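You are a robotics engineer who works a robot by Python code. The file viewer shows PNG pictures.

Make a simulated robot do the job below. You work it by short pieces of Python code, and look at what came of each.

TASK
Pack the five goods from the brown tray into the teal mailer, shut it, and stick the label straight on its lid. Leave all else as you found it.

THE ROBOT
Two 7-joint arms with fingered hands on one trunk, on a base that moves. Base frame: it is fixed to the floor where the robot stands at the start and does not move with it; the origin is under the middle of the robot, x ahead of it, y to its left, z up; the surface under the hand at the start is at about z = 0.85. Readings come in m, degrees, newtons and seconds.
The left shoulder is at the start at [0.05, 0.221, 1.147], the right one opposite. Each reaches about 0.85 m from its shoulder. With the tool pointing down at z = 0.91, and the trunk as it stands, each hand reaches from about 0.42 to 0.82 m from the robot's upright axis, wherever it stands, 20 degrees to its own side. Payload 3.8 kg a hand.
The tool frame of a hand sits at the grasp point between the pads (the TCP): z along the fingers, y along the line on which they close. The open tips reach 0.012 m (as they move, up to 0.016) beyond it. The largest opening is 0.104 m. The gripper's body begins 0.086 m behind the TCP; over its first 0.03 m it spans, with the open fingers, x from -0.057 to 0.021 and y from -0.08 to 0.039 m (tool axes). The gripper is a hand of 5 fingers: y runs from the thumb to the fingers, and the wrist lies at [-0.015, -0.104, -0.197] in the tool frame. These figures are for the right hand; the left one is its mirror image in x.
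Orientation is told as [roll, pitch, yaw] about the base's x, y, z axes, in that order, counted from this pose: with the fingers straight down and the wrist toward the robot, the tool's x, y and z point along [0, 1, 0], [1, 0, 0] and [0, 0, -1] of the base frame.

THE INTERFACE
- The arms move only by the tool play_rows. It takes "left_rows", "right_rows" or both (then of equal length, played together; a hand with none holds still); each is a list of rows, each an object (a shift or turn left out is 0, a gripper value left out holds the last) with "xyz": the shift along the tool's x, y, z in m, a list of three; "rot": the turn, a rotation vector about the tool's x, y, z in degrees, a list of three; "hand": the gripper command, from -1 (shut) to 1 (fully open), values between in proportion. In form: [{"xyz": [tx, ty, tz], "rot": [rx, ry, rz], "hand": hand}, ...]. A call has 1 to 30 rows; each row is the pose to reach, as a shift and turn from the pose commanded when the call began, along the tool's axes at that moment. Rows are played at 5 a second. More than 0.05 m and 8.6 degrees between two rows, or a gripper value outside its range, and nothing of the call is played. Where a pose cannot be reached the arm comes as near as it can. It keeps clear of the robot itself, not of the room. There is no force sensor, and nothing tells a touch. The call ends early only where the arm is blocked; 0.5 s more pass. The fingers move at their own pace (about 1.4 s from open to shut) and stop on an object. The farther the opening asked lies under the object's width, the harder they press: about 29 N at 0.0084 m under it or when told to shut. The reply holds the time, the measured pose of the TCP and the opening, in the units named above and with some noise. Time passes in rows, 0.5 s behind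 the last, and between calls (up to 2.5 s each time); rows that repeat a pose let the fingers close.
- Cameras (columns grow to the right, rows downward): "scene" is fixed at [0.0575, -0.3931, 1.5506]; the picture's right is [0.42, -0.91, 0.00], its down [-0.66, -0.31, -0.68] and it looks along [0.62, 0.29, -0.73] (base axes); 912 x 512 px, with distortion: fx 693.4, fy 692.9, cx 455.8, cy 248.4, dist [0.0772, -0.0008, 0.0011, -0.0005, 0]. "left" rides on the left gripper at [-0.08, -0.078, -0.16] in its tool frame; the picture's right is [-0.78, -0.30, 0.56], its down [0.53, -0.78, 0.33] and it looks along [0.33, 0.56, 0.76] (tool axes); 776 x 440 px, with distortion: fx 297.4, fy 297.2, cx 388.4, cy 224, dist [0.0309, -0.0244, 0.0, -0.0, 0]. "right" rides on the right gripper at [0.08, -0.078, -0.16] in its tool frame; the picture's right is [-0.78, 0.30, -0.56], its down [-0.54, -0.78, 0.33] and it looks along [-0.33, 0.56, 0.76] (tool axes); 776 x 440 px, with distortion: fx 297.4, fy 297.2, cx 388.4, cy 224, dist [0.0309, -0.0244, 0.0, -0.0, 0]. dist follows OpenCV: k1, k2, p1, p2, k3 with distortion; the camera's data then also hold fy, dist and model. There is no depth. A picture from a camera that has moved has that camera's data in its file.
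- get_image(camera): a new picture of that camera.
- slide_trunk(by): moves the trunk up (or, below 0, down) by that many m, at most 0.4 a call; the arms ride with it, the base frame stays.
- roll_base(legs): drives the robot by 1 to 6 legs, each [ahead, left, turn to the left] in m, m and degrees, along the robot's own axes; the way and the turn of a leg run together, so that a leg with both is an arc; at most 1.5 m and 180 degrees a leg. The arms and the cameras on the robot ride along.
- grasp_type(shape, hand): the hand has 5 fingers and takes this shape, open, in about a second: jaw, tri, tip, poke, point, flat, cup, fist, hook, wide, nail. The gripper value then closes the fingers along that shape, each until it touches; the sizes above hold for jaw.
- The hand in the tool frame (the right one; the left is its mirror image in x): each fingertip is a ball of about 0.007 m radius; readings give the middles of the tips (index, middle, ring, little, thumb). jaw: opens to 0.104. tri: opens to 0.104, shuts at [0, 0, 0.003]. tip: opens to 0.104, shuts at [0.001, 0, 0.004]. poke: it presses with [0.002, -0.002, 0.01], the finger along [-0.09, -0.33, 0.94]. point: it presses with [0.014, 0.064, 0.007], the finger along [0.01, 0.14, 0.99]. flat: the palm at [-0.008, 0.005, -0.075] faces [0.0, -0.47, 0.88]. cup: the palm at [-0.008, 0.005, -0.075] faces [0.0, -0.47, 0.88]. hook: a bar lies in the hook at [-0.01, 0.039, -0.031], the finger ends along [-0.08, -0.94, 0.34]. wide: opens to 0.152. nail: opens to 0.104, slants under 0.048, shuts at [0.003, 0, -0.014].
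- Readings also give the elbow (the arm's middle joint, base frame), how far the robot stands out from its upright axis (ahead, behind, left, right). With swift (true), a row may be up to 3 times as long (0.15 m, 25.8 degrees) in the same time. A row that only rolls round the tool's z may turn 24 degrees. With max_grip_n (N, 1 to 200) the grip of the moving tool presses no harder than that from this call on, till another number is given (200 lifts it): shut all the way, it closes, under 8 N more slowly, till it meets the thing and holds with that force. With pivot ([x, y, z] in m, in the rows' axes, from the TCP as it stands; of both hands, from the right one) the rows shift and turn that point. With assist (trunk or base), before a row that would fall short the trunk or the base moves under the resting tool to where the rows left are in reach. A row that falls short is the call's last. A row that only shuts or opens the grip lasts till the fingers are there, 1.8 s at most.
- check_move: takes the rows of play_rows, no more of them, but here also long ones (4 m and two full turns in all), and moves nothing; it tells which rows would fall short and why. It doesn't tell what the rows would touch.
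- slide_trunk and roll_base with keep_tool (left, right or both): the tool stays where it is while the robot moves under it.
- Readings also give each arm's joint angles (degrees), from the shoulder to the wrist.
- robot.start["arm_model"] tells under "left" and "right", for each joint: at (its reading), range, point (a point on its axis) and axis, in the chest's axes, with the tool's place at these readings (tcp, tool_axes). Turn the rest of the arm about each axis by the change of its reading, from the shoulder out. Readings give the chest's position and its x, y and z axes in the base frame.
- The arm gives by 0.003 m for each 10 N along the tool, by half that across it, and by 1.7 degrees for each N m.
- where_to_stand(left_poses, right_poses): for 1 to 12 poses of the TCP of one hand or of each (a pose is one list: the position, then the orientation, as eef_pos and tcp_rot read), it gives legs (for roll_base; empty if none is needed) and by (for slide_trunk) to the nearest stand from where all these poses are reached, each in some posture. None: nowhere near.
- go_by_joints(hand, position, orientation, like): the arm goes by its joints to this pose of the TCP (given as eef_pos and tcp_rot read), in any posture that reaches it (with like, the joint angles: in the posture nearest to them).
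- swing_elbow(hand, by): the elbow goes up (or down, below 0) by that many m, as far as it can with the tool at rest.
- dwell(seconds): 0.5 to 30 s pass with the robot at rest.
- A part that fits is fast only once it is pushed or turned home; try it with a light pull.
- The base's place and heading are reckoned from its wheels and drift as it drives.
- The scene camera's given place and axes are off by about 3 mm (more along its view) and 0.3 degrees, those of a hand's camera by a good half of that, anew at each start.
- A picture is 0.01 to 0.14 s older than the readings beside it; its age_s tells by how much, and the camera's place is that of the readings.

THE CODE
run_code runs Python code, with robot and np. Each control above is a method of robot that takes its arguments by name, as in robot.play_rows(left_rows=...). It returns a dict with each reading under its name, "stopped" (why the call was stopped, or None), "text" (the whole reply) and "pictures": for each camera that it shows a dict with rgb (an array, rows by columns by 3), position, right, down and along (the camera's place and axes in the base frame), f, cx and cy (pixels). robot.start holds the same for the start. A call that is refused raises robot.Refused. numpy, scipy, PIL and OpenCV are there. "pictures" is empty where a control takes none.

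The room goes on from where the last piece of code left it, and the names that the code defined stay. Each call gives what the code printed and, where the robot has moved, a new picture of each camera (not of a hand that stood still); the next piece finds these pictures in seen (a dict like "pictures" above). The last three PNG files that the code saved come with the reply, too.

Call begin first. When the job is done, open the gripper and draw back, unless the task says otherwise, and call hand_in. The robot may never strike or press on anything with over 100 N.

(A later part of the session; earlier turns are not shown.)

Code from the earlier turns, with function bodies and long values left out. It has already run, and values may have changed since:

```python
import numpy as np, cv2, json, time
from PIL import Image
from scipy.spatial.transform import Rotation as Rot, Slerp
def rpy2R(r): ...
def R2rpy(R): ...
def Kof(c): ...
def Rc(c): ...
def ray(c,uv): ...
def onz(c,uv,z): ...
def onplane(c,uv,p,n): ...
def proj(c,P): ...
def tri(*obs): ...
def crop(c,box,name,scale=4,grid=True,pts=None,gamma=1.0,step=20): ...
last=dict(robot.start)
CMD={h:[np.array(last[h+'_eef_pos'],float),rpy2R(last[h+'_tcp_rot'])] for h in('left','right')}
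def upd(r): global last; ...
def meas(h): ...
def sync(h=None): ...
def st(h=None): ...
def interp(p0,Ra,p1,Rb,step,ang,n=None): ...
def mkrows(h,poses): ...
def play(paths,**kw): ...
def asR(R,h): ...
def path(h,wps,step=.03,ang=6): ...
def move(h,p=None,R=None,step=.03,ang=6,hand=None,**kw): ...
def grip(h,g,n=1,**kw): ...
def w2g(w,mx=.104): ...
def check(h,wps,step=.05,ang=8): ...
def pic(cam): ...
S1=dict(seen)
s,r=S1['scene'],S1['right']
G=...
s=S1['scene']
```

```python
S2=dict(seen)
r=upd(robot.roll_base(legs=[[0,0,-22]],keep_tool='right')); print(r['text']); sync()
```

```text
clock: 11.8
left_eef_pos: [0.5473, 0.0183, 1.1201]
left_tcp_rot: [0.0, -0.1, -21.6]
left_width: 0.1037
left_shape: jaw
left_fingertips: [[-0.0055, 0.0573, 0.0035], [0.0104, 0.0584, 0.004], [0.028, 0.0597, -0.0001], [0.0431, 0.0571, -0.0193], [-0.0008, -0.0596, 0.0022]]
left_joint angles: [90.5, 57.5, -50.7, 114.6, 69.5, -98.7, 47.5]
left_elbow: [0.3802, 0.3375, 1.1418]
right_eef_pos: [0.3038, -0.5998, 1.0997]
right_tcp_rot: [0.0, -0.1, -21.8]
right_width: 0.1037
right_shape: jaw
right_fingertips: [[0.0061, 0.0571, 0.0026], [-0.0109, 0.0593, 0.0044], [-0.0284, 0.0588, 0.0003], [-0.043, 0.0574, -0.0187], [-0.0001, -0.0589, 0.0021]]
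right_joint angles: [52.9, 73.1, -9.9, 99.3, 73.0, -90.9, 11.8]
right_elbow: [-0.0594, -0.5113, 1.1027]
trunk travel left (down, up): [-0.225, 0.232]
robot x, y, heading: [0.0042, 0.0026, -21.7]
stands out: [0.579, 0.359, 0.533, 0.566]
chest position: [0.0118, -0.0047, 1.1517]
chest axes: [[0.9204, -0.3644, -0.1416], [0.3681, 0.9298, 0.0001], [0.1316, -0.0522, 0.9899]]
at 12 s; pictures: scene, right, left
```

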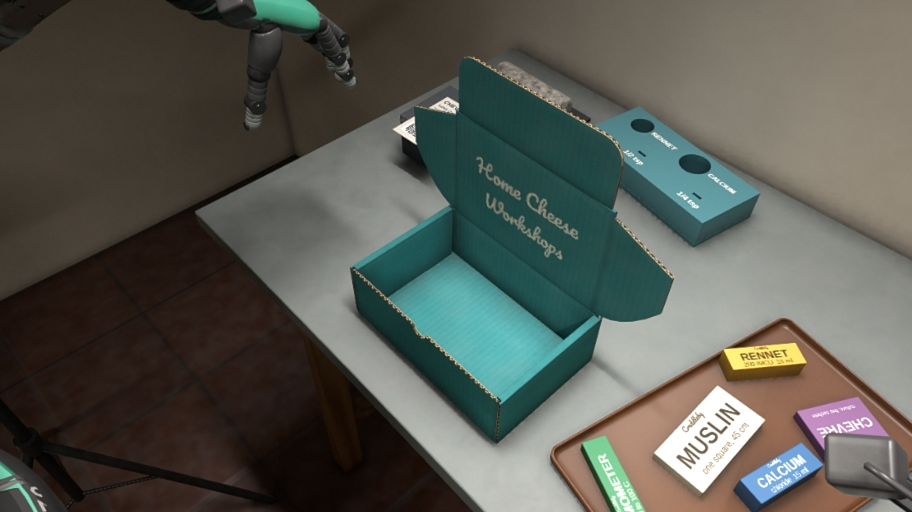

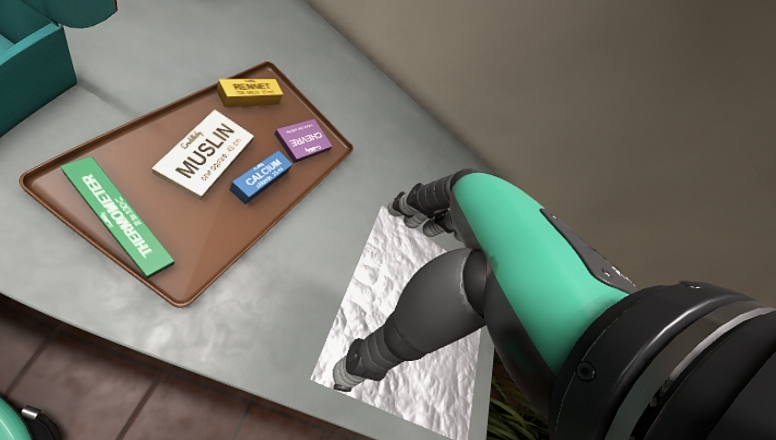

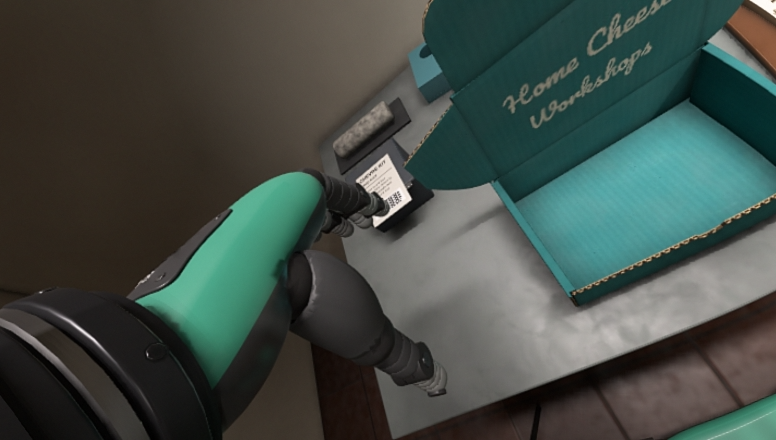

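```python
YAW=-22.0
RZ=Rot.from_euler('z',YAW,degrees=True).as_matrix()
def B(u,v=None,z=None): return RZ@np.array([u,v,z] if v is not None else u,float)
def Wc(p): return np.array(p,float)@RZ
def RW(r=0,p=0,y=0): return RZ@rpy2R([r,p,y])
def stw(h=None):
    for k in ([h] if h else ['left','right']):
        p,R=meas(k)
        print(k,'W',Wc(p),'rotW',R2rpy(RZ.T@R).round(1),'w',last[k+'_width'],'err',Wc(p-CMD[k][0]).round(4),round(np.degrees(Rot.from_matrix(CMD[k][1].T@R).magnitude()),1),'J',last[k+'_joint angles'],'elbW',Wc(last[k+'_elbow']).round(2))
V={'s0':seen['scene'],'r0':seen['right'],'l0':seen['left']}
stw()
for i,(p,y) in enumerate([((.58,-.40,1.0),0),((.72,-.42,1.0),20),((.55,-.33,1.02),-30)],1):
    print(check('right',[(B(p),RW(0,0,y))]).split('\n')[0])
    if move('right',B(p),RW(0,0,y)):
        robot.dwell(seconds=.5); V['r%d'%i]=pic('right'); stw('right')
        Image.fromarray(V['r%d'%i]['rgb']).save('v%d.png'%i)
```

```text
left W [0.5006 0.222  1.1201] rotW [ 0.  -0.1  0.4] w 0.1037 err [0. 0. 0.] 0.0 J [90.5, 57.5, -50.7, 114.6, 69.5, -98.7, 47.5] elbW [0.23 0.46 1.14]
right W [ 0.5064 -0.4423  1.0997] rotW [ 0.  -0.1  0.2] w 0.1037 err [0. 0. 0.] 0.0 J [52.9, 73.1, -9.9, 99.3, 73.0, -90.9, 11.8] elbW [ 0.14 -0.5   1.1 ]
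every row is in reach
right W [ 0.5789 -0.4014  0.9992] rotW [0.  0.1 0.1] w 0.1037 err [-0.0011 -0.0014 -0.0008] 0.1 J [52.9, 60.1, -20.8, 93.5, 59.2, -81.5, 13.5] elbW [ 0.18 -0.47  1.06]
right hand would fall short: row 1 (row 1: the arm is stretched; short by 0.004 m and 0.0 degrees; the last pose is in reach with the trunk moved by -0.05 m; with assist the robot looks for a place from which the rows are in reach)
right W [ 0.7152 -0.417   0.9987] rotW [-0.   0.1 19.6] w 0.1037 err [-0.0048  0.003  -0.0013] 0.4 J [96.0, 27.9, -31.4, 14.6, 56.5, -71.6, -40.8] elbW [ 0.32 -0.34  1.16]
every row is in reach
right W [ 0.5464 -0.3264  1.0191] rotW [ -0.2  -0.3 -30.6] w 0.1037 err [-0.0036  0.0036 -0.0009] 0.7 J [58.6, 53.3, -28.7, 109.6, 39.0, -104.9, 55.5] elbW [ 0.21 -0.45  1.05]
at 19 s; pictures: scene, right, v1.png, v2.png, v3.png
```

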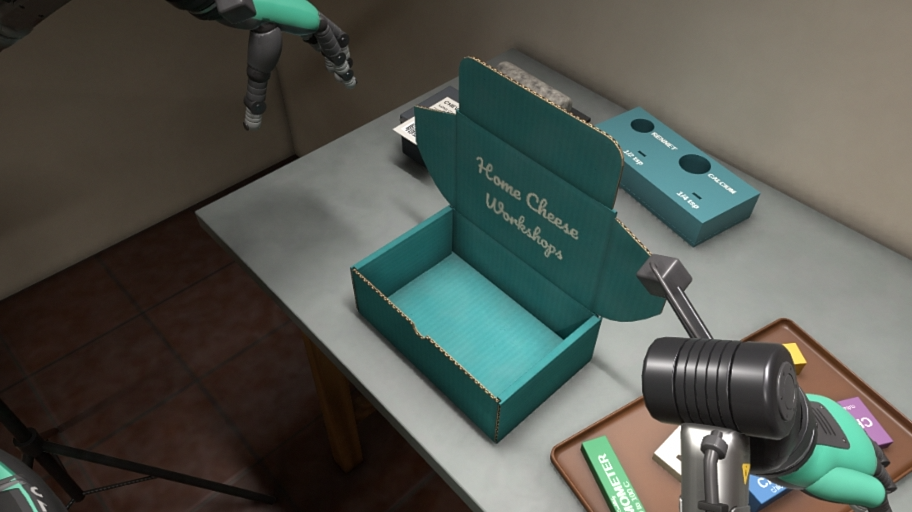

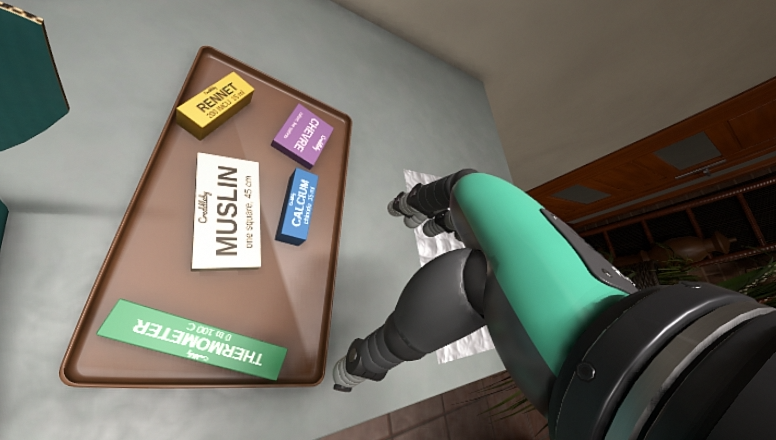

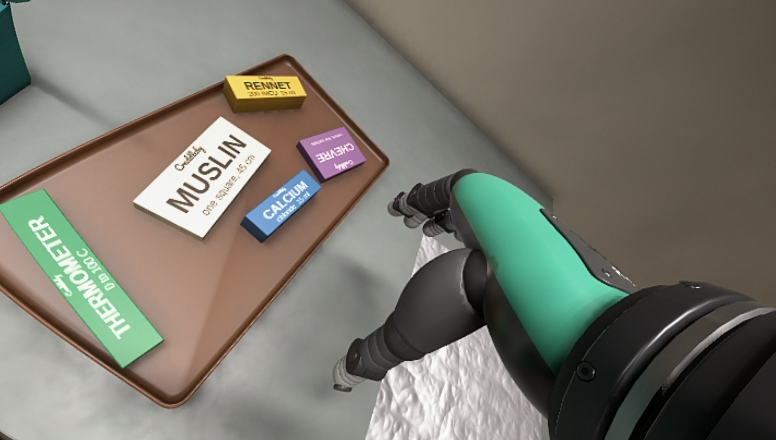

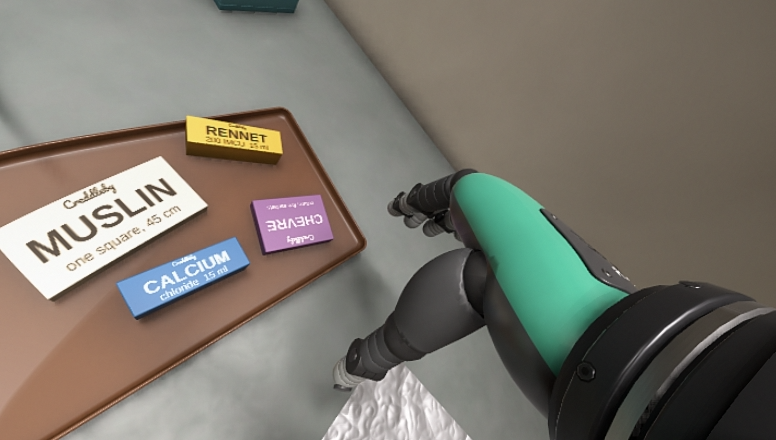

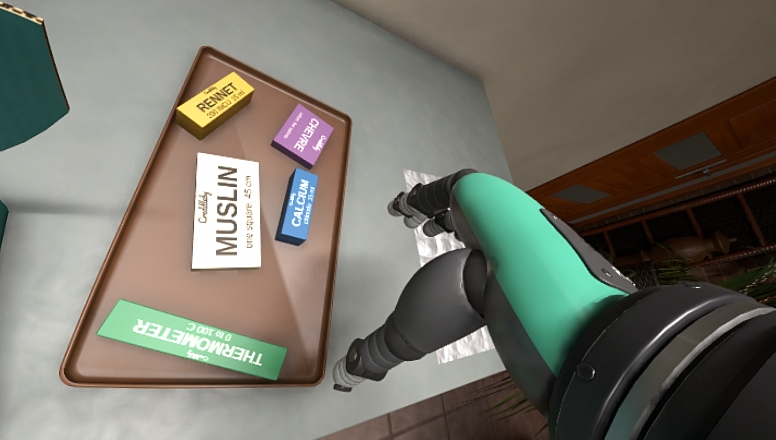

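```python
from scipy.ndimage import map_coordinates, gaussian_filter
from scipy.optimize import least_squares
def und(c,uv): return cv2.undistortPointsIter(np.array(uv,float).reshape(-1,1,2),Kof(c),np.array(c['dist'],float),None,None,(3,50,1e-9))[:,0]
def dis(c,xy):
    X=np.c_[np.atleast_2d(xy),np.ones(len(np.atleast_2d(xy)))]
    return cv2.projectPoints(X,np.zeros(3),np.zeros(3),Kof(c),np.array(c['dist'],float))[0][:,0]
def edgeline(c,a,b,w=2.5,t0=.12,t1=.88,n=25):
    im=gaussian_filter(c['rgb'].astype(float),(.6,.6,0))
    A,Bq=und(c,[a,b]); ts=np.linspace(t0,t1,n); P=dis(c,A+(Bq-A)*ts[:,None])
    d=np.array(b,float)-a; nn=np.array([-d[1],d[0]])/np.linalg.norm(d); o=np.arange(-w,w+.01,.1); Q=[]
    for p in P:
        def smp(k): 
            q=p+(o+k)[:,None]*nn; return np.stack([map_coordinates(im[...,j],[q[:,1],q[:,0]],order=1,mode='nearest') for j in range(3)],1)
        g=np.linalg.norm(smp(.6)-smp(-.6),axis=1); i=g.argmax(); m=np.abs(o-o[i])<.9
        Q.append(p+nn*np.sum(o[m]*g[m]**3)/np.sum(g[m]**3))
    Q=und(c,Q); vx,vy,x0,y0=cv2.fitLine((Q*1000).astype(np.float32),cv2.DIST_L1,0,.001,.001).ravel()
    return np.array([vy,-vx,-(vy*x0-vx*y0)/1000],float)
def quad(c,pts,w=2.5):
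    pts=np.array(pts,float)
    for it in range(2):
        L=[edgeline(c,pts[i],pts[(i+1)%4],w if it==0 else 1.5) for i in range(4)]
        X=[np.cross(L[i-1],L[i]) for i in range(4)]; pts=dis(c,np.array([x[:2]/x[2] for x in X]))
    return pts
rough={
'rennet':{'s0':[(723.5,348.7),(794.7,342.3),(806,362.3),(732.7,369.3)],'r1':[(226,75),(297,76),(307,95),(235,97)],'r2':[(186,115),(280,131),(283,153),(187,141)],'r3':[(177,109),(235,71),(254,89),(203,127)]},
'muslin':{'s0':[(717,385),(764.5,419.7),(702,492),(653,452)],'r1':[(221,117),(271,150),(201,236),(133,201)],'r3':[(197,152),(259,163),(261,267),(192,269)]},
'calcium':{'s0':[(801,442),(822.7,464.5),(760.5,503.5),(740,479.7)],'r1':[(304,169),(321,187),(266,235),(246,215)],'r2':[(235,237),(249,263),(135,317),(117,283)],'r3':[(296,168),(318,175),(306,240),(281,233)]},
'chevre':{'r1':[(299,140),(345,126),(366,160),(323,179)],'r2':[(253,200),(320,194),(333,238),(265,253)],'r3':[(274,140),(299,104),(333,128),(314,165)]},
'therm':{'r3':[(97,333),(120,299),(287,349),(277,380)]},
}
OB={}
for k,d in rough.items():
    for vn,p in d.items():
        q=quad(V[vn],p); print(k,vn,np.abs(q-p).max().round(1))
        for i in range(4): OB.setdefault((k,i),[]).append((vn,q[i]))
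OB[('therm',0)].append(('s0',(581.5,441.7)));OB[('therm',1)].append(('s0',(604.5,434.7)))
OB[('therm',1)].append(('r1',(43.5,189)));OB[('therm',2)].append(('r1',(163,339)));OB[('therm',3)].append(('r1',(122.5,367)))
for k,o in OB.items():
    oo=[(V[vn],uv) for vn,uv in o if vn!='s0']
    if len(oo)>1:
        P,e=tri(*oo); ss=[uv for vn,uv in o if vn=='s0']
        print(k,Wc(P),e, (proj(V['s0'],P)-ss[0]).round(1) if ss else '')
```

```text
rennet s0 0.9
rennet r1 1.4
rennet r2 0.7
rennet r3 2.0
muslin s0 0.8
muslin r1 1.4
muslin r3 1.1
calcium s0 0.7
calcium r1 1.3
calcium r2 1.3
calcium r3 1.6
chevre r1 1.6
chevre r2 1.0
chevre r3 1.3
therm r3 1.2
('rennet', 0) [ 0.7472 -0.2089  0.8778] [0.0014, 0.0006, 0.0008] [-1.1  0.1]
('rennet', 1) [ 0.8151 -0.2578  0.8784] [0.0012, 0.0006, 0.0007] [-2.6 -0.9]
('rennet', 2) [ 0.7993 -0.2803  0.8782] [0.0012, 0.0005, 0.0008] [-2.4 -1.2]
('rennet', 3) [ 0.7314 -0.2314  0.8774] [0.0013, 0.0005, 0.0009] [-1.5 -0.6]
('muslin', 0) [ 0.7065 -0.2294  0.8702] [0.0009, 0.0009] [-1.3 -0.7]
('muslin', 1) [ 0.7079 -0.2859  0.8693] [0.0007, 0.0007] [-1.9 -1.8]
('muslin', 2) [ 0.59   -0.2879  0.8693] [0.0009, 0.0009] [ 0.5 -2.1]
('muslin', 3) [ 0.589  -0.2312  0.8691] [0.0008, 0.0008] [ 0.9 -0.7]
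('calcium', 0) [ 0.7049 -0.3248  0.8781] [0.001, 0.0004, 0.0006] [-1.4 -1.6]
('calcium', 1) [ 0.6995 -0.3508  0.8772] [0.001, 0.0005, 0.0009] [-1.9 -2.5]
('calcium', 2) [ 0.6185 -0.3316  0.8748] [0.0008, 0.0004, 0.0007] [-0.8 -1.5]
('calcium', 3) [ 0.6239 -0.3055  0.8766] [0.0011, 0.0004, 0.0007] [-0.2 -1. ]
('chevre', 0) [ 0.7444 -0.3029  0.8658] [0.0013, 0.0006, 0.0007] 
('chevre', 1) [ 0.8094 -0.3365  0.8667] [0.001, 0.0004, 0.0006] 
('chevre', 2) [ 0.7852 -0.3842  0.8666] [0.0008, 0.0003, 0.0006] 
('chevre', 3) [ 0.72   -0.351   0.8656] [0.0011, 0.0004, 0.0007] 
('therm', 1) [ 0.5659 -0.186   0.8698] [0.0007, 0.0007] [1.2 1.1]
('therm', 2) [ 0.5102 -0.3109  0.871 ] [0.0007, 0.0007] 
('therm', 3) [ 0.486  -0.3002  0.8712] [0.0006, 0.0006]
at 19 s; pictures: none, as the robot has not moved
```

```python
TOP={}
for k in ['rennet','muslin','calcium','chevre','therm']:
    Ps=[]
    for i in range(4):
        oo=[(V[vn],uv) for vn,uv in OB[(k,i)] if vn!='s0']
        Ps.append(Wc(tri(*oo)[0]) if len(oo)>1 else Wc(onz(oo[0][0],oo[0][1],.8702)))
    TOP[k]=np.array(Ps); P=TOP[k]
    a=(P[1]-P[0]+P[2]-P[3])/2; b=(P[3]-P[0]+P[2]-P[1])/2
    print(k,P.mean(0),'a',np.linalg.norm(a).round(4),np.degrees(np.arctan2(a[1],a[0])).round(1),'b',np.linalg.norm(b).round(4),np.degrees(np.arctan2(b[1],b[0])).round(1))
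def botpts(c,z): return np.vstack([proj(c,[B(p[0],p[1],z) for p in TOP[k]]) for k in TOP])
crop(V['r1'],(110,60,380,260),'a.png',5,pts=botpts(V['r1'],.855))
crop(V['r3'],(150,60,350,280),'b.png',5,pts=botpts(V['r3'],.855))
crop(V['s0'],(560,320,860,512),'c.png',5,pts=botpts(V['s0'],.855))
```

```text
rennet [ 0.7732 -0.2446  0.878 ] a 0.0837 -35.8 b 0.0275 -125.1
muslin [ 0.6484 -0.2586  0.8695] a 0.0567 -88.8 b 0.1177 -179.1
calcium [ 0.6617 -0.3282  0.8767] a 0.0267 -101.8 b 0.0833 166.6
chevre [ 0.7647 -0.3437  0.8662] a 0.0732 -27.2 b 0.0537 -116.9
therm [ 0.5262 -0.2432  0.8705] a 0.0259 -23.9 b 0.1369 -114.3
at 19 s; pictures: a.png, b.png, c.png
```

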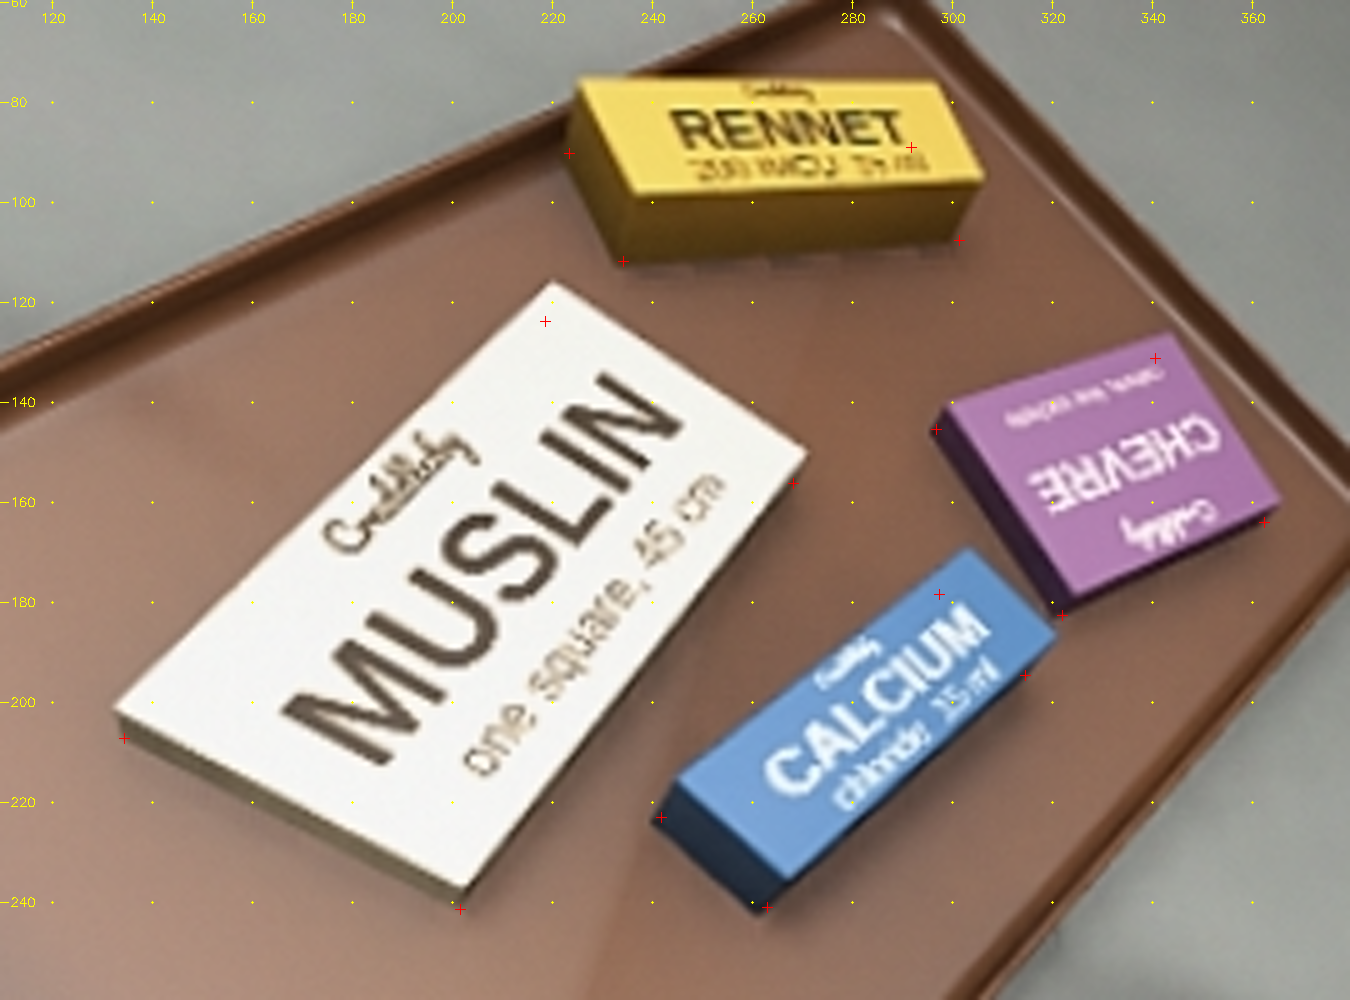

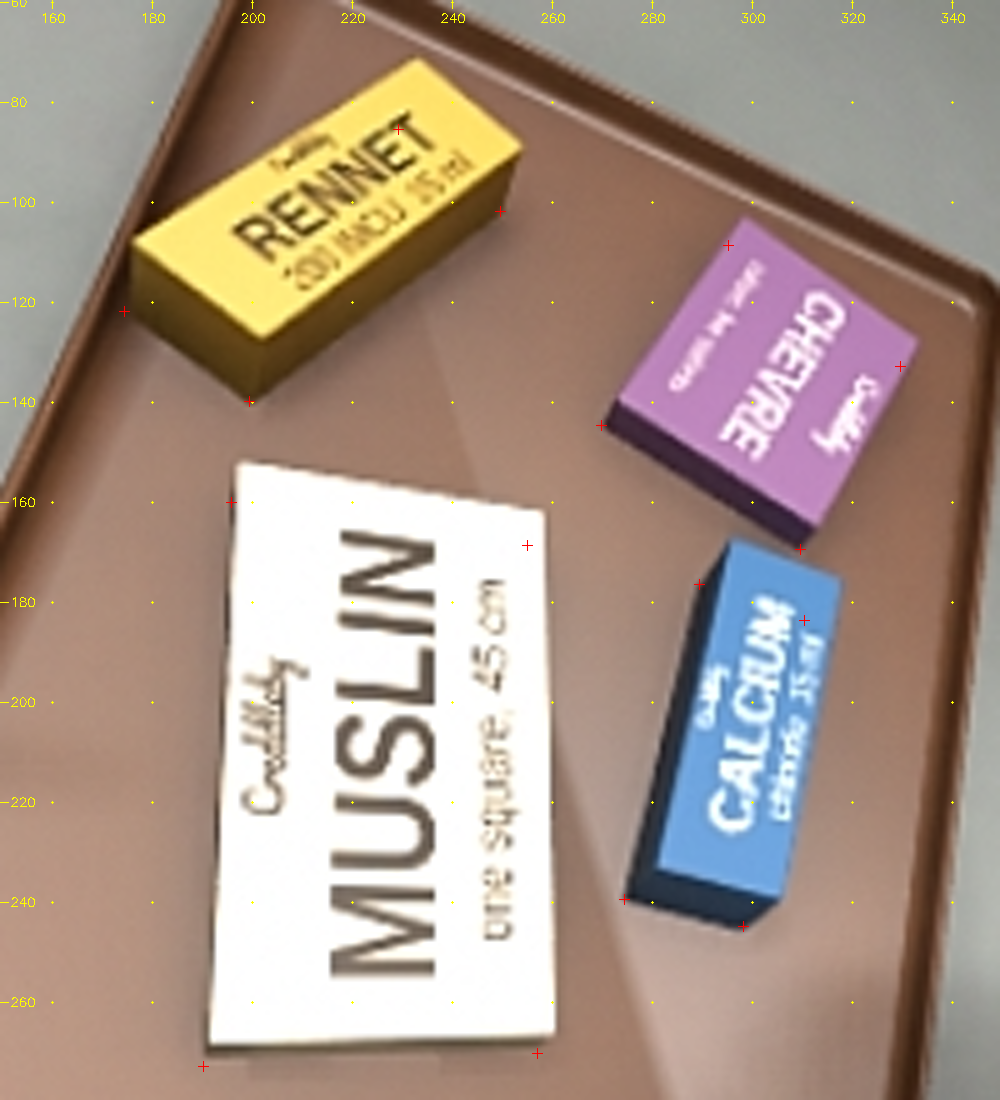

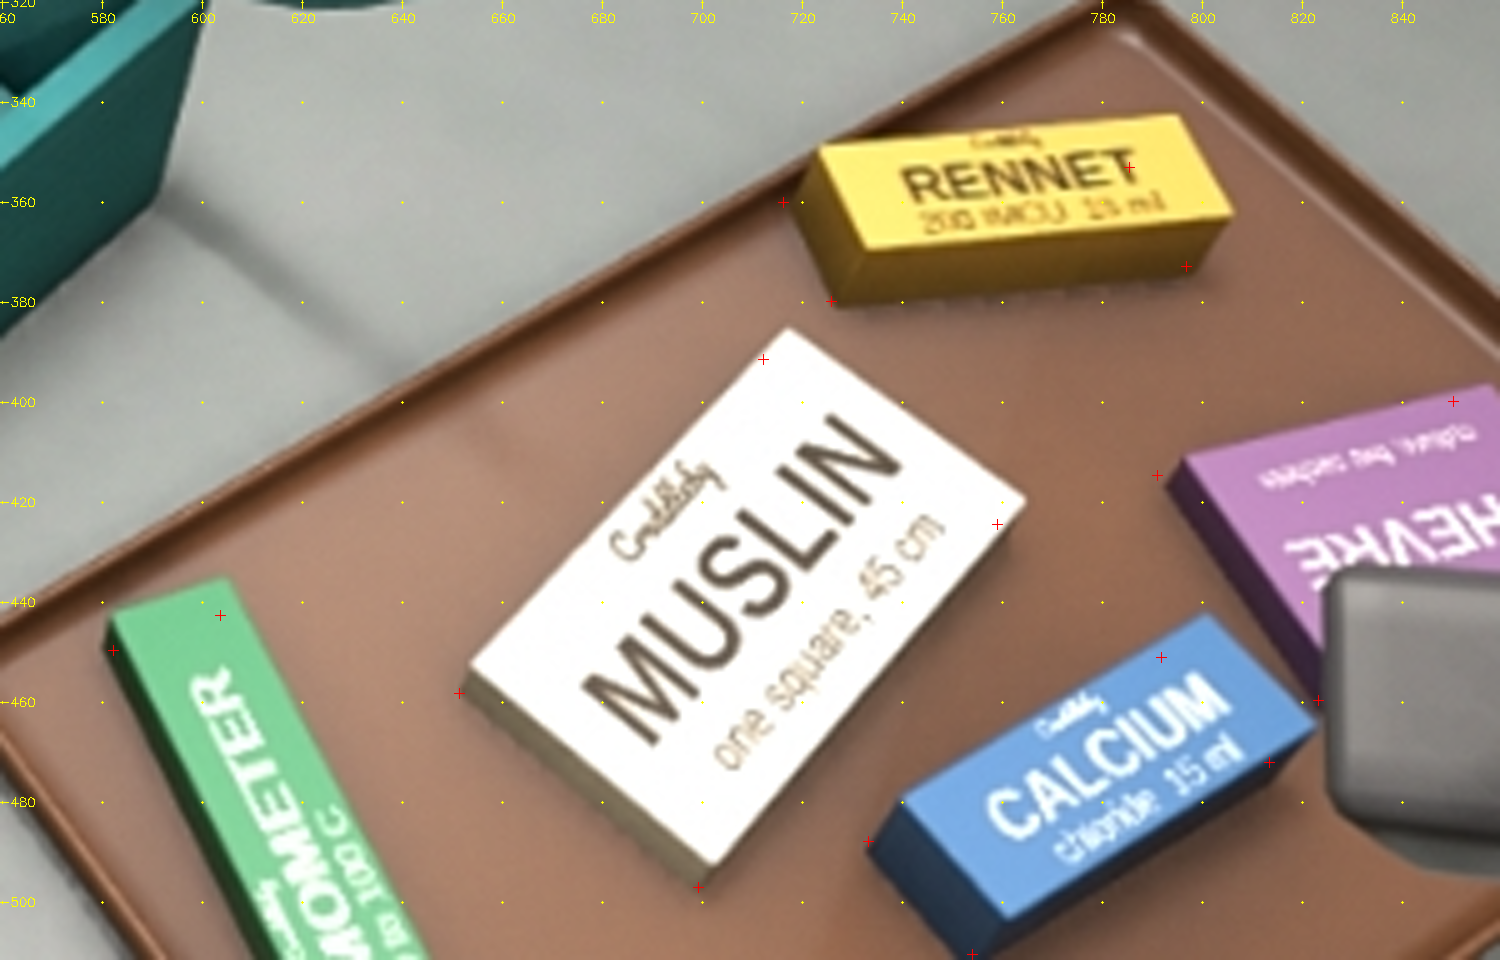

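```python
def frame(x=None,y=None,z=None,first='z'):
    n=lambda a:np.array(a,float)/np.linalg.norm(a)
    if first=='z':
        z=n(z)
        if y is not None: y=n(np.array(y,float)-z*(z@y)); x=np.cross(y,z)
        else: x=n(np.array(x,float)-z*(z@x)); y=np.cross(z,x)
    elif first=='x':
        x=n(x)
        if z is not None: z=n(np.array(z,float)-x*(x@z)); y=np.cross(z,x)
        else: y=n(np.array(y,float)-x*(x@y)); z=np.cross(x,y)
    else:
        y=n(y); z=n(np.array(z,float)-y*(y@z)); x=np.cross(y,z)
    return np.array([x,y,z]).T
def rectify(c,o,ex,ey,xr,yr,name=None,res=.0004,step=.02,gamma=.7):
    xs=np.arange(xr[0],xr[1],res); ys=np.arange(yr[0],yr[1],res)
    X,Y=np.meshgrid(xs,ys); P=o+X[...,None]*ex+Y[...,None]*ey
    Xc=(P.reshape(-1,3)-c['position'])@Rc(c); x=Xc[:,0]/Xc[:,2]; y=Xc[:,1]/Xc[:,2]; k1,k2,p1,p2,k3=c['dist']; r2=x*x+y*y
    f=1+k1*r2+k2*r2**2; u=(x*f+2*p1*x*y+p2*(r2+2*x*x))*c['f']+c['cx']; v=(y*f+p1*(r2+2*y*y)+2*p2*x*y)*c['fy']+c['cy']
    bad=(Xc[:,2]<=0)|(r2>3.0); u[bad]=-10
    im=cv2.remap(c['rgb'],u.reshape(X.shape).astype(np.float32),v.reshape(X.shape).astype(np.float32),cv2.INTER_CUBIC)
    im=(255*(im/255.)**gamma).astype(np.uint8).copy()
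    if step:
      for a in np.arange(np.ceil(xr[0]/step)*step,xr[1],step):
        i=int((a-xr[0])/res); cv2.putText(im,'%d'%round(a*1000),(i-12,12),0,.4,(255,255,0),1)
        for b in np.arange(np.ceil(yr[0]/step)*step,yr[1],step): cv2.circle(im,(i,int((b-yr[0])/res)),1,(255,255,0),-1)
      for b in np.arange(np.ceil(yr[0]/step)*step,yr[1],step): cv2.putText(im,'%d'%round(b*1000),(2,int((b-yr[0])/res)+4),0,.4,(255,255,0),1)
    if name: Image.fromarray(im).save(name)
    return im
sync()
p=B(.46,.19,.99); x=p+[0,0,.05]-V['s0']['position']; Rs=frame(x=x,z=[0,0,-1],first='x'); print(R2rpy(RZ.T@Rs))
print(check('left',[(p,Rs)]))
```

```text
[-40.743    0.     -25.9565]
every row is in reach
left fingertips at the last pose, as now bent (base frame): [[0.53, -0.043, 0.992], [0.54, -0.036, 0.98], [0.552, -0.026, 0.972], [0.568, -0.008, 0.977], [0.456, 0.047, 0.989]]
at 19 s; pictures: scene
```

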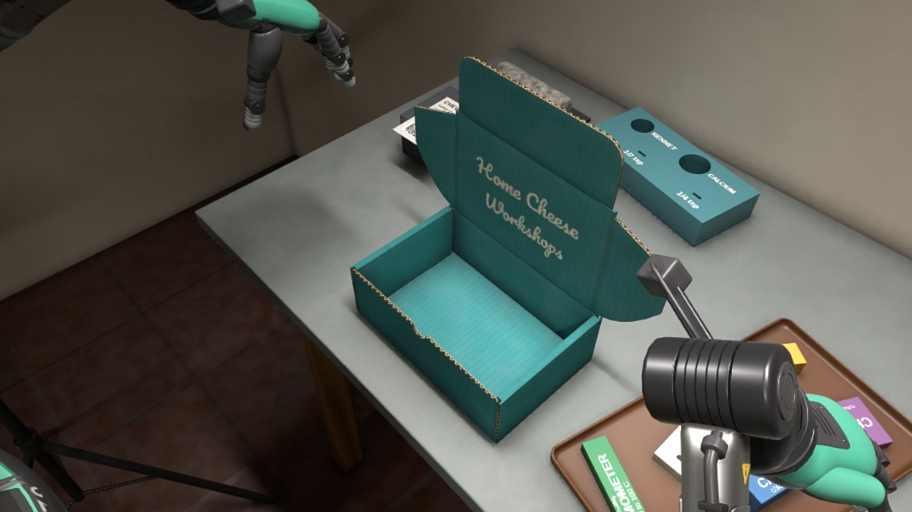

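```python
p=B(.46,.21,1.0)
move('left',p,Rs); stw('left')
def profile(h,c,txt=''):
    p,R=meas(h); im=rectify(c,p,R[:,1],R[:,2],(-.14,.12),(-.2,.04),res=.0005)
    cv2.putText(im,txt,(40,470),0,.6,(255,255,255),1); return im
ims=[]
for g in (1,.2,-.4,-1):
    grip('left',g); ims.append(profile('left',pic('scene'),'jaw %.3f'%last['left_width'])); print(g,last['left_width'],last['left_fingertips'])
for sh in ('point','poke'):
    upd(robot.grasp_type(shape=sh,hand='left')); ims.append(profile('left',pic('scene'),sh)); print(sh,last['left_width'],last['left_fingertips'])
Image.fromarray(np.vstack([np.hstack(ims[:3]),np.hstack(ims[3:])])).save('a.png')
```

```text
left W [0.4597 0.2102 0.9994] rotW [-40.9  -0.  -25.9] w 0.1037 err [-0.0003  0.0002 -0.0006] 0.2 J [53.5, 77.1, -41.5, 108.6, 120.1, -58.1, 6.3] elbW [0.12 0.5  1.1 ]
1 0.1037 [[-0.0055, 0.0573, 0.0035], [0.0104, 0.0584, 0.004], [0.028, 0.0597, -0.0001], [0.0431, 0.0571, -0.0193], [-0.0008, -0.0596, 0.0022]]
0.2 0.0615 [[-0.0058, 0.0381, 0.0042], [0.0112, 0.038, 0.0042], [0.0268, 0.0391, 0.0002], [0.0424, 0.0411, -0.0112], [0.0004, -0.0387, 0.0022]]
-0.4 0.0286 [[-0.0048, 0.0218, 0.0041], [0.0114, 0.0223, 0.0044], [0.0264, 0.0225, 0.0003], [0.0428, 0.0246, -0.0119], [-0.0001, -0.0208, 0.003]]
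-1 0.0 [[-0.0081, 0.0061, 0.004], [0.0101, 0.0024, 0.0036], [0.0271, 0.0038, 0.0011], [0.0413, 0.0052, -0.0118], [-0.0003, -0.0006, 0.0006]]
point 0.0 [[-0.0138, 0.065, -0.0007], [0.0102, -0.0088, -0.0525], [0.0248, -0.0088, -0.0604], [0.0366, -0.0098, -0.062], [-0.0179, 0.0329, -0.0266]]
poke 0.0 [[-0.0012, 0.0058, 0.0051], [0.0087, -0.0025, -0.0427], [0.0254, -0.0066, -0.0518], [0.0381, -0.0097, -0.0547], [-0.0095, -0.0003, -0.0384]]
at 29 s; pictures: scene, left, a.png
```

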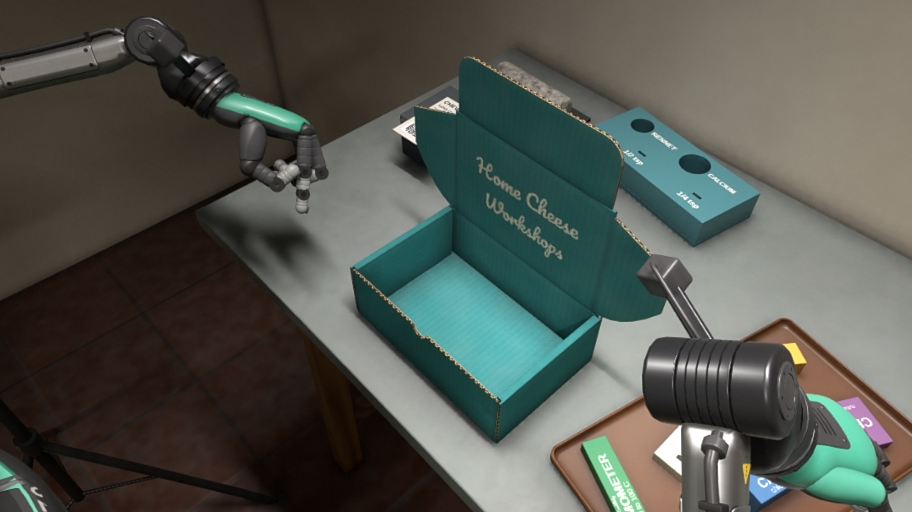

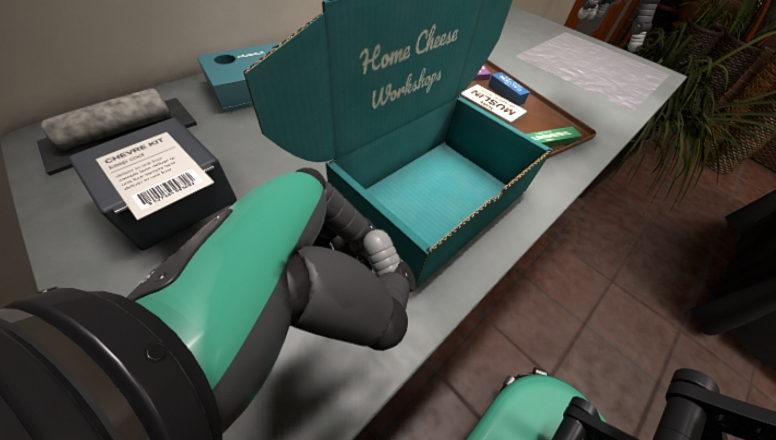

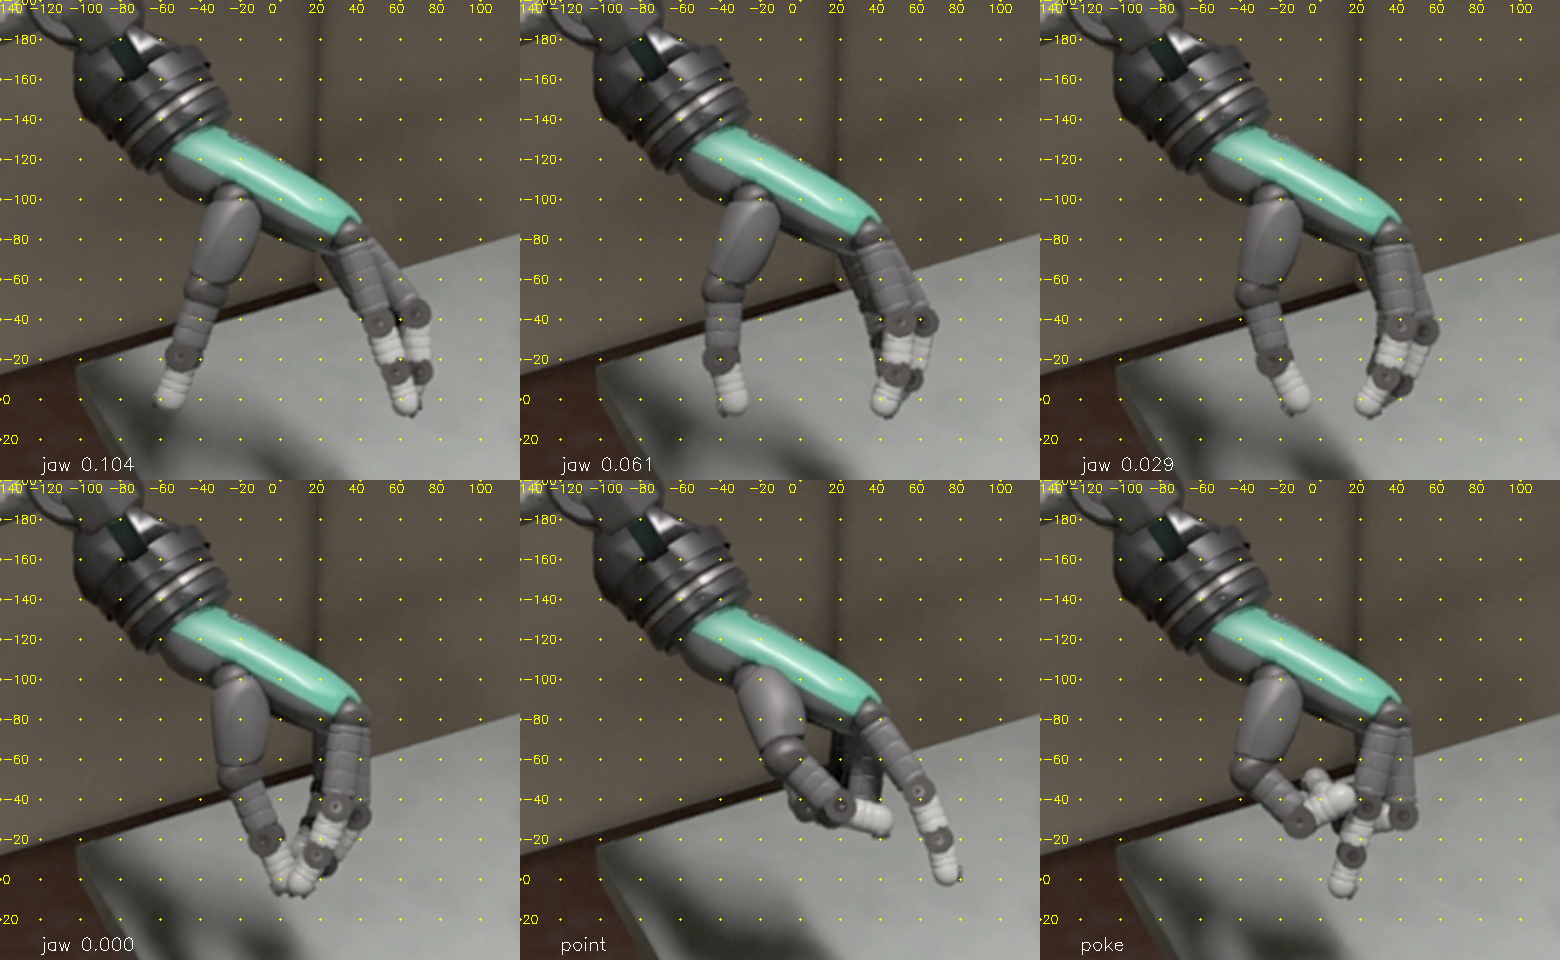

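```python
V['l1']=seen['left']
upd(robot.grasp_type(shape='jaw',hand='left'))
move('left',B(.46,.30,1.06),RW(0,0,-10)); stw('left')
def pose(p,R): return [float(x) for x in list(p)+list(R2rpy(R))]
PK={'therm':(.5262,-.2432,-24.2),'muslin':(.6484,-.2586,91),'calcium':(.6617,-.3282,77),'chevre':(.7647,-.3437,63),'rennet':(.7732,-.2446,54.5)}
for k,(u,v,y) in PK.items():
    print(k,check('right',[(B(u,v,1.0),RW(0,0,y)),(B(u,v,.868),RW(0,0,y))]).split('\n')[0])
allp=[pose(B(u,v,.868),RW(0,0,y)) for u,v,y in PK.values()]+[pose(B(.555,v,z),RW(0,0,y)) for v,z,y in[(.05,.87,0),(-.04,.87,0),(.05,.88,90),(.05,1.0,0)]]
print(robot.where_to_stand(right_poses=allp)['text'])
```

```text
left W [0.4588 0.3014 1.061 ] rotW [ -0.1  -0.2 -10.1] w 0.099 err [-0.0012  0.0014  0.001 ] 0.2 J [67.3, 82.6, -37.0, 123.6, 81.3, -78.1, 29.0] elbW [0.11 0.51 1.14]
therm every row is in reach
muslin right hand would fall short: row 1, 2 (row 1: the arm is stretched; short by 0.004 m and 3.0 degrees; the last pose is in reach with the trunk moved by -0.15 m; with assist the robot looks for a place from which the rows are in reach)
calcium right hand would fall short: row 1, 2 (row 1: the arm is stretched; short by 0.008 m and 5.0 degrees; the last pose is in reach with the trunk moved by -0.05 m; with assist the robot looks for a place from which the rows are in reach)
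chevre right hand would fall short: row 1, 2 (row 1: the arm is stretched; short by 0.055 m and 23.0 degrees; no clear posture reaches the last pose from here; it does with the base 0.1 m ahead and 0.0 to the left and the trunk moved by -0.15; with assist the robot looks for a place from which the rows are in reach)
rennet right hand would fall short: row 1, 2 (row 1: the arm is stretched; short by 0.043 m and 16.0 degrees; the last pose is in reach with the trunk moved by -0.2 m; with assist the robot looks for a place from which the rows are in reach)
legs: [[0.075, -0.15, 0.0], [0.0, 0.0, 15.0]]
by: -0.2
at 32 s; pictures: scene, left
```

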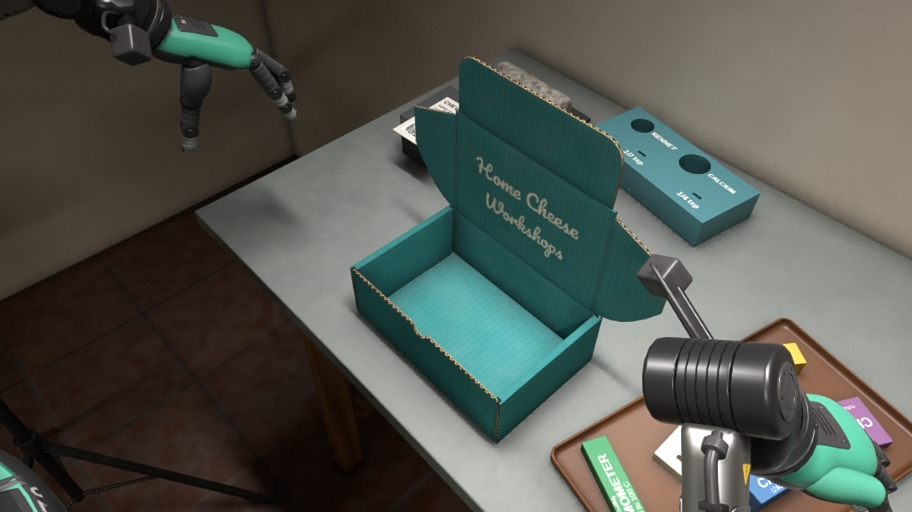

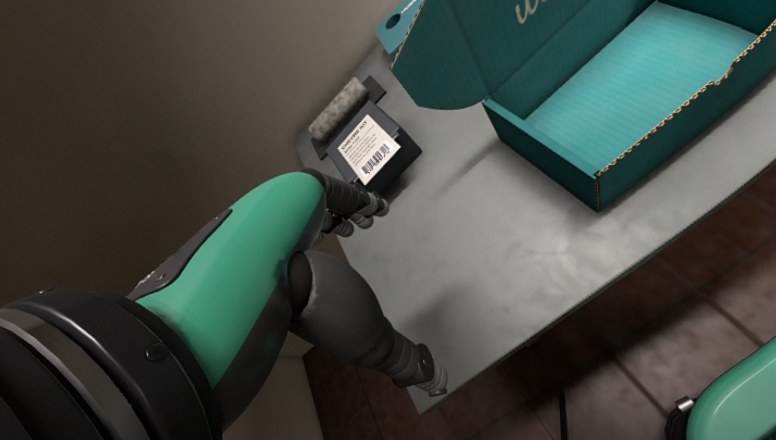

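```python
AM=robot.start['arm_model']
def fk_chest(h,q):
    m=AM[h]; T=np.eye(4); pts=[]
    for a0,pt,ax,qi in zip(m['at'],m['point'],m['axis'],q):
        pt=np.array(pt); ax=np.array(ax)/np.linalg.norm(ax); pts.append(T[:3,:3]@pt+T[:3,3])
        Rj=cv2.Rodrigues(ax*np.radians(qi-a0))[0]; Tj=np.eye(4); Tj[:3,:3]=Rj; Tj[:3,3]=pt-Rj@pt; T=T@Tj
    return T[:3,:3]@np.array(m['tcp'])+T[:3,3],T[:3,:3]@TA[h],np.array(pts)
def orth(M): u,s,vt=np.linalg.svd(M); return u@vt
TA={h:orth(np.array(AM[h]['tool_axes']).T) for h in AM}
def chest(): return np.array(last['chest position']),orth(np.array(last['chest axes']).T)
def fk(h,q,ch=None):
    c,C=ch or chest(); p,R,pts=fk_chest(h,q); return c+C@p,C@R,c+pts@C.T
for h in AM:
    p,R,pts=fk(h,last[h+'_joint angles']); print(h,p-meas(h)[0],np.degrees(Rot.from_matrix(R.T@meas(h)[1]).magnitude()),pts[3]-last[h+'_elbow'])
def ik(h,p,R,q0=None,ch=None,wm=.004):
    rg=np.array(AM[h]['range']); q0=np.array(last[h+'_joint angles'] if q0 is None else q0,float); mid=rg.mean(1); half=(rg[:,1]-rg[:,0])/2; ch=ch or chest()
    def f(q):
        a,b,_=fk(h,q,ch); return np.r_[(a-p),.2*cv2.Rodrigues(R.T@b)[0].ravel(),wm*((q-mid)/half)**3]
    r=least_squares(f,np.clip(q0,rg[:,0]+1.01,rg[:,1]-1.01),bounds=(rg[:,0]+1,rg[:,1]-1),max_nfev=60,x_scale=30)
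    a,b,pts=fk(h,r.x,ch); return r.x,np.linalg.norm(r.fun[:6]),np.min(np.minimum(r.x-rg[:,0],rg[:,1]-r.x)),pts
def stand(du,dv,turn=0,dz=0):
    c,C=chest(); b=np.r_[last['robot x, y, heading'][:2],0]; Q=Rot.from_euler('z',turn,degrees=True).as_matrix()
    return b+Q@(c-b)+B(du,dv,dz),Q@C
tests={k:(B(u,v,.868),RW(0,0,y)) for k,(u,v,y) in PK.items()}
tests.update({'P%d'%i:(B(.555,v,z),RW(0,0,y)) for i,(v,z,y) in enumerate([(.05,.87,0),(-.04,.87,0),(.05,.88,90),(.05,1.0,0),(.05,1.0,90)])})
for S in [(0.1,-.05,0),(.12,-.1,0),(.12,-.1,10),(.10,-.12,15)]:
    print(S)
    for k,(p,R) in tests.items():
        q,e,mg,pts=ik('right',p,R,ch=stand(*S)); print('  ',k,q.round(0),round(e,4),round(mg),Wc(pts[3]).round(2))
```

```text
left [-0.0001 -0.0016  0.0002] 0.09745019055385554 [ 0.0015 -0.0013 -0.0008]
right [ 0.0014 -0.0005 -0.0007] 0.17015695672875786 [ 0.0048 -0.001   0.0001]
(0.1, -0.05, 0)
   therm [ 80.  64. -88. 136.  37. -91.  98.] 0.0001 8 [ 0.3  -0.52  1.1 ]
   muslin [ 71.  48. -62.  76. 106. -79. -70.] 0.0 36 [ 0.35 -0.47  1.06]
   calcium [ 67.  54. -55.  74. 104. -76. -66.] 0.0 39 [ 0.33 -0.49  1.06]
   chevre [ 78.  32. -50.  36.  91. -77. -69.] 0.0001 34 [ 0.4  -0.41  1.07]
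   rennet [ 74.  31. -54.  53.  85. -66. -44.] 0.0 49 [ 0.4  -0.4   1.05]
   P0 [ 94.  10. -99. 103.  47. -85.  99.] 0.0 30 [ 0.45 -0.29  1.12]
   P1 [ 92.  28. -98. 117.  43. -85.  94.] 0.0 27 [ 0.42 -0.38  1.11]
   P2 [ 76.  21. -74.  92.  84. -63. -25.] 0.0 44 [ 0.42 -0.35  1.05]
   P3 [117.  10. -98. 104.  70. -84.  96.] 0.0 31 [ 0.43 -0.29  1.24]
   P4 [ 91.  21. -73.  92.  96. -69. -20.] 0.0 44 [ 0.44 -0.34  1.12]
(0.12, -0.1, 0)
   therm [  91.   53. -100.  137.   41.  -96.  110.] 0.0001 7 [ 0.37 -0.54  1.12]
   muslin [ 70.  47. -63.  84. 103. -75. -62.] 0.0 40 [ 0.37 -0.52  1.05]
   calcium [ 64.  54. -56.  85. 101. -72. -57.] 0.0 43 [ 0.34 -0.54  1.05]
   chevre [ 73.  38. -54.  56.  93. -72. -56.] 0.0 43 [ 0.4  -0.48  1.06]
   rennet [ 73.  32. -58.  64.  82. -63. -33.] 0.0 52 [ 0.42 -0.45  1.05]
   P0 [ 94.   0. -99.  96.  48. -87. 101.] 0.0001 23 [ 0.46 -0.29  1.12]
   P1 [  96.   17. -101.  113.   46.  -86.  102.] 0.0 29 [ 0.46 -0.38  1.13]
   P2 [ 77.  14. -78.  90.  81. -61. -19.] 0.0 37 [ 0.45 -0.36  1.05]
   P3 [118.   0. -98.  98.  72. -85.  99.] 0.0001 23 [ 0.45 -0.29  1.24]
   P4 [ 93.  13. -76.  90.  94. -67. -15.] 0.0 36 [ 0.46 -0.36  1.13]
(0.12, -0.1, 10)
   therm [ 85.  66. -95. 143.  39. -99. 112.] 0.0062 1 [ 0.4  -0.53  1.11]
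   muslin [ 57.  63. -51.  95. 104. -72. -60.] 0.0 43 [ 0.38 -0.53  1.06]
   calcium [ 43.  69. -36.  94. 103. -69. -55.] 0.0 46 [ 0.35 -0.55  1.06]
   chevre [ 61.  56. -46.  70.  95. -69. -51.] 0.0 46 [ 0.41 -0.51  1.05]
   rennet [ 65.  50. -53.  78.  84. -61. -28.] 0.0 54 [ 0.43 -0.48  1.05]
   P0 [  99.   11. -103.  105.   51.  -88.  109.] 0.0001 27 [ 0.5  -0.28  1.14]
   P1 [  97.   29. -103.  121.   46.  -89.  107.] 0.0001 23 [ 0.5  -0.37  1.13]
   P2 [ 74.  27. -74. 100.  77. -62. -13.] 0.0 44 [ 0.48 -0.37  1.04]
   P3 [ 121.   11. -101.  106.   74.  -87.  106.] 0.0 28 [ 0.48 -0.29  1.25]
   P4 [ 91.  27. -74. 101.  91. -67.  -8.] 0.0 43 [ 0.5  -0.37  1.12]
(0.1, -0.12, 15)
   therm [  82.   69.  -93.  143.   39. -100.  114.] 0.0015 1 [ 0.4  -0.54  1.11]
   muslin [ 53.  66. -46.  95. 104. -71. -59.] 0.0 44 [ 0.39 -0.54  1.06]
   calcium [ 34.  71. -26.  95. 102. -69. -54.] 0.0 46 [ 0.35 -0.56  1.06]
   chevre [ 57.  59. -41.  70.  95. -69. -50.] 0.0 46 [ 0.41 -0.51  1.05]
   rennet [ 63.  53. -51.  77.  84. -61. -26.] 0.0 54 [ 0.43 -0.49  1.05]
   P0 [  98.   14. -103.  102.   52.  -88.  109.] 0.0 27 [ 0.5  -0.28  1.14]
   P1 [  96.   32. -102.  119.   46.  -89.  107.] 0.0001 25 [ 0.5  -0.37  1.13]
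   P2 [ 74.  30. -72.  98.  77. -61. -13.] 0.0 46 [ 0.48 -0.37  1.04]
   P3 [ 120.   14. -102.  103.   73.  -88.  105.] 0.0 27 [ 0.48 -0.29  1.25]
   P4 [ 91.  30. -73.  98.  90. -67.  -8.] 0.0 46 [ 0.5  -0.37  1.12]
at 32 s; pictures: none, as the robot has not moved
```

```python
V['l2']=seen['left']
move('left',B(.42,.38,1.08),RW(0,0,-10))
r=upd(robot.roll_base(legs=[[.10,-.05,0]])); print(r['stopped'],last['robot x, y, heading']); sync(); stw()
V['r4']=pic('right')
print(check('right',[(B(.62,-.36,1.02),RW(0,0,15))]).split('\n')[0])
move('right',B(.62,-.36,1.02),RW(0,0,15)); robot.dwell(seconds=.5); V['r5']=pic('right'); stw('right')
for vn in ('r4','r5'):
    crop(V[vn],(0,0,400,440),vn+'.png',3,pts=np.vstack([proj(V[vn],[B(p) for p in TOP[k]]) for k in TOP]))
```

```text
None [0.0759, -0.0814, -21.6]
left W [0.5174 0.3321 1.0807] rotW [ -0.2  -0.3 -10. ] w 0.099 err [0. 0. 0.] 0.0 J [70.3, 102.9, -41.7, 121.5, 98.4, -68.3, 13.3] elbW [0.12 0.46 1.19]
right W [ 0.6474 -0.3773  1.0197] rotW [ -0.2  -0.1 -30.4] w 0.1037 err [0. 0. 0.] 0.0 J [58.6, 53.2, -28.7, 109.3, 39.2, -104.8, 55.2] elbW [ 0.32 -0.49  1.05]
every row is in reach
right W [ 0.6202 -0.3589  1.0195] rotW [ 0.1 -0.2 15.2] w 0.1037 err [ 0.0002  0.0011 -0.0005] 0.3 J [46.6, 62.9, -15.9, 111.6, 68.1, -84.7, 14.1] elbW [ 0.26 -0.53  1.06]
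at 38 s; pictures: scene, right, left, r4.png, r5.png
```

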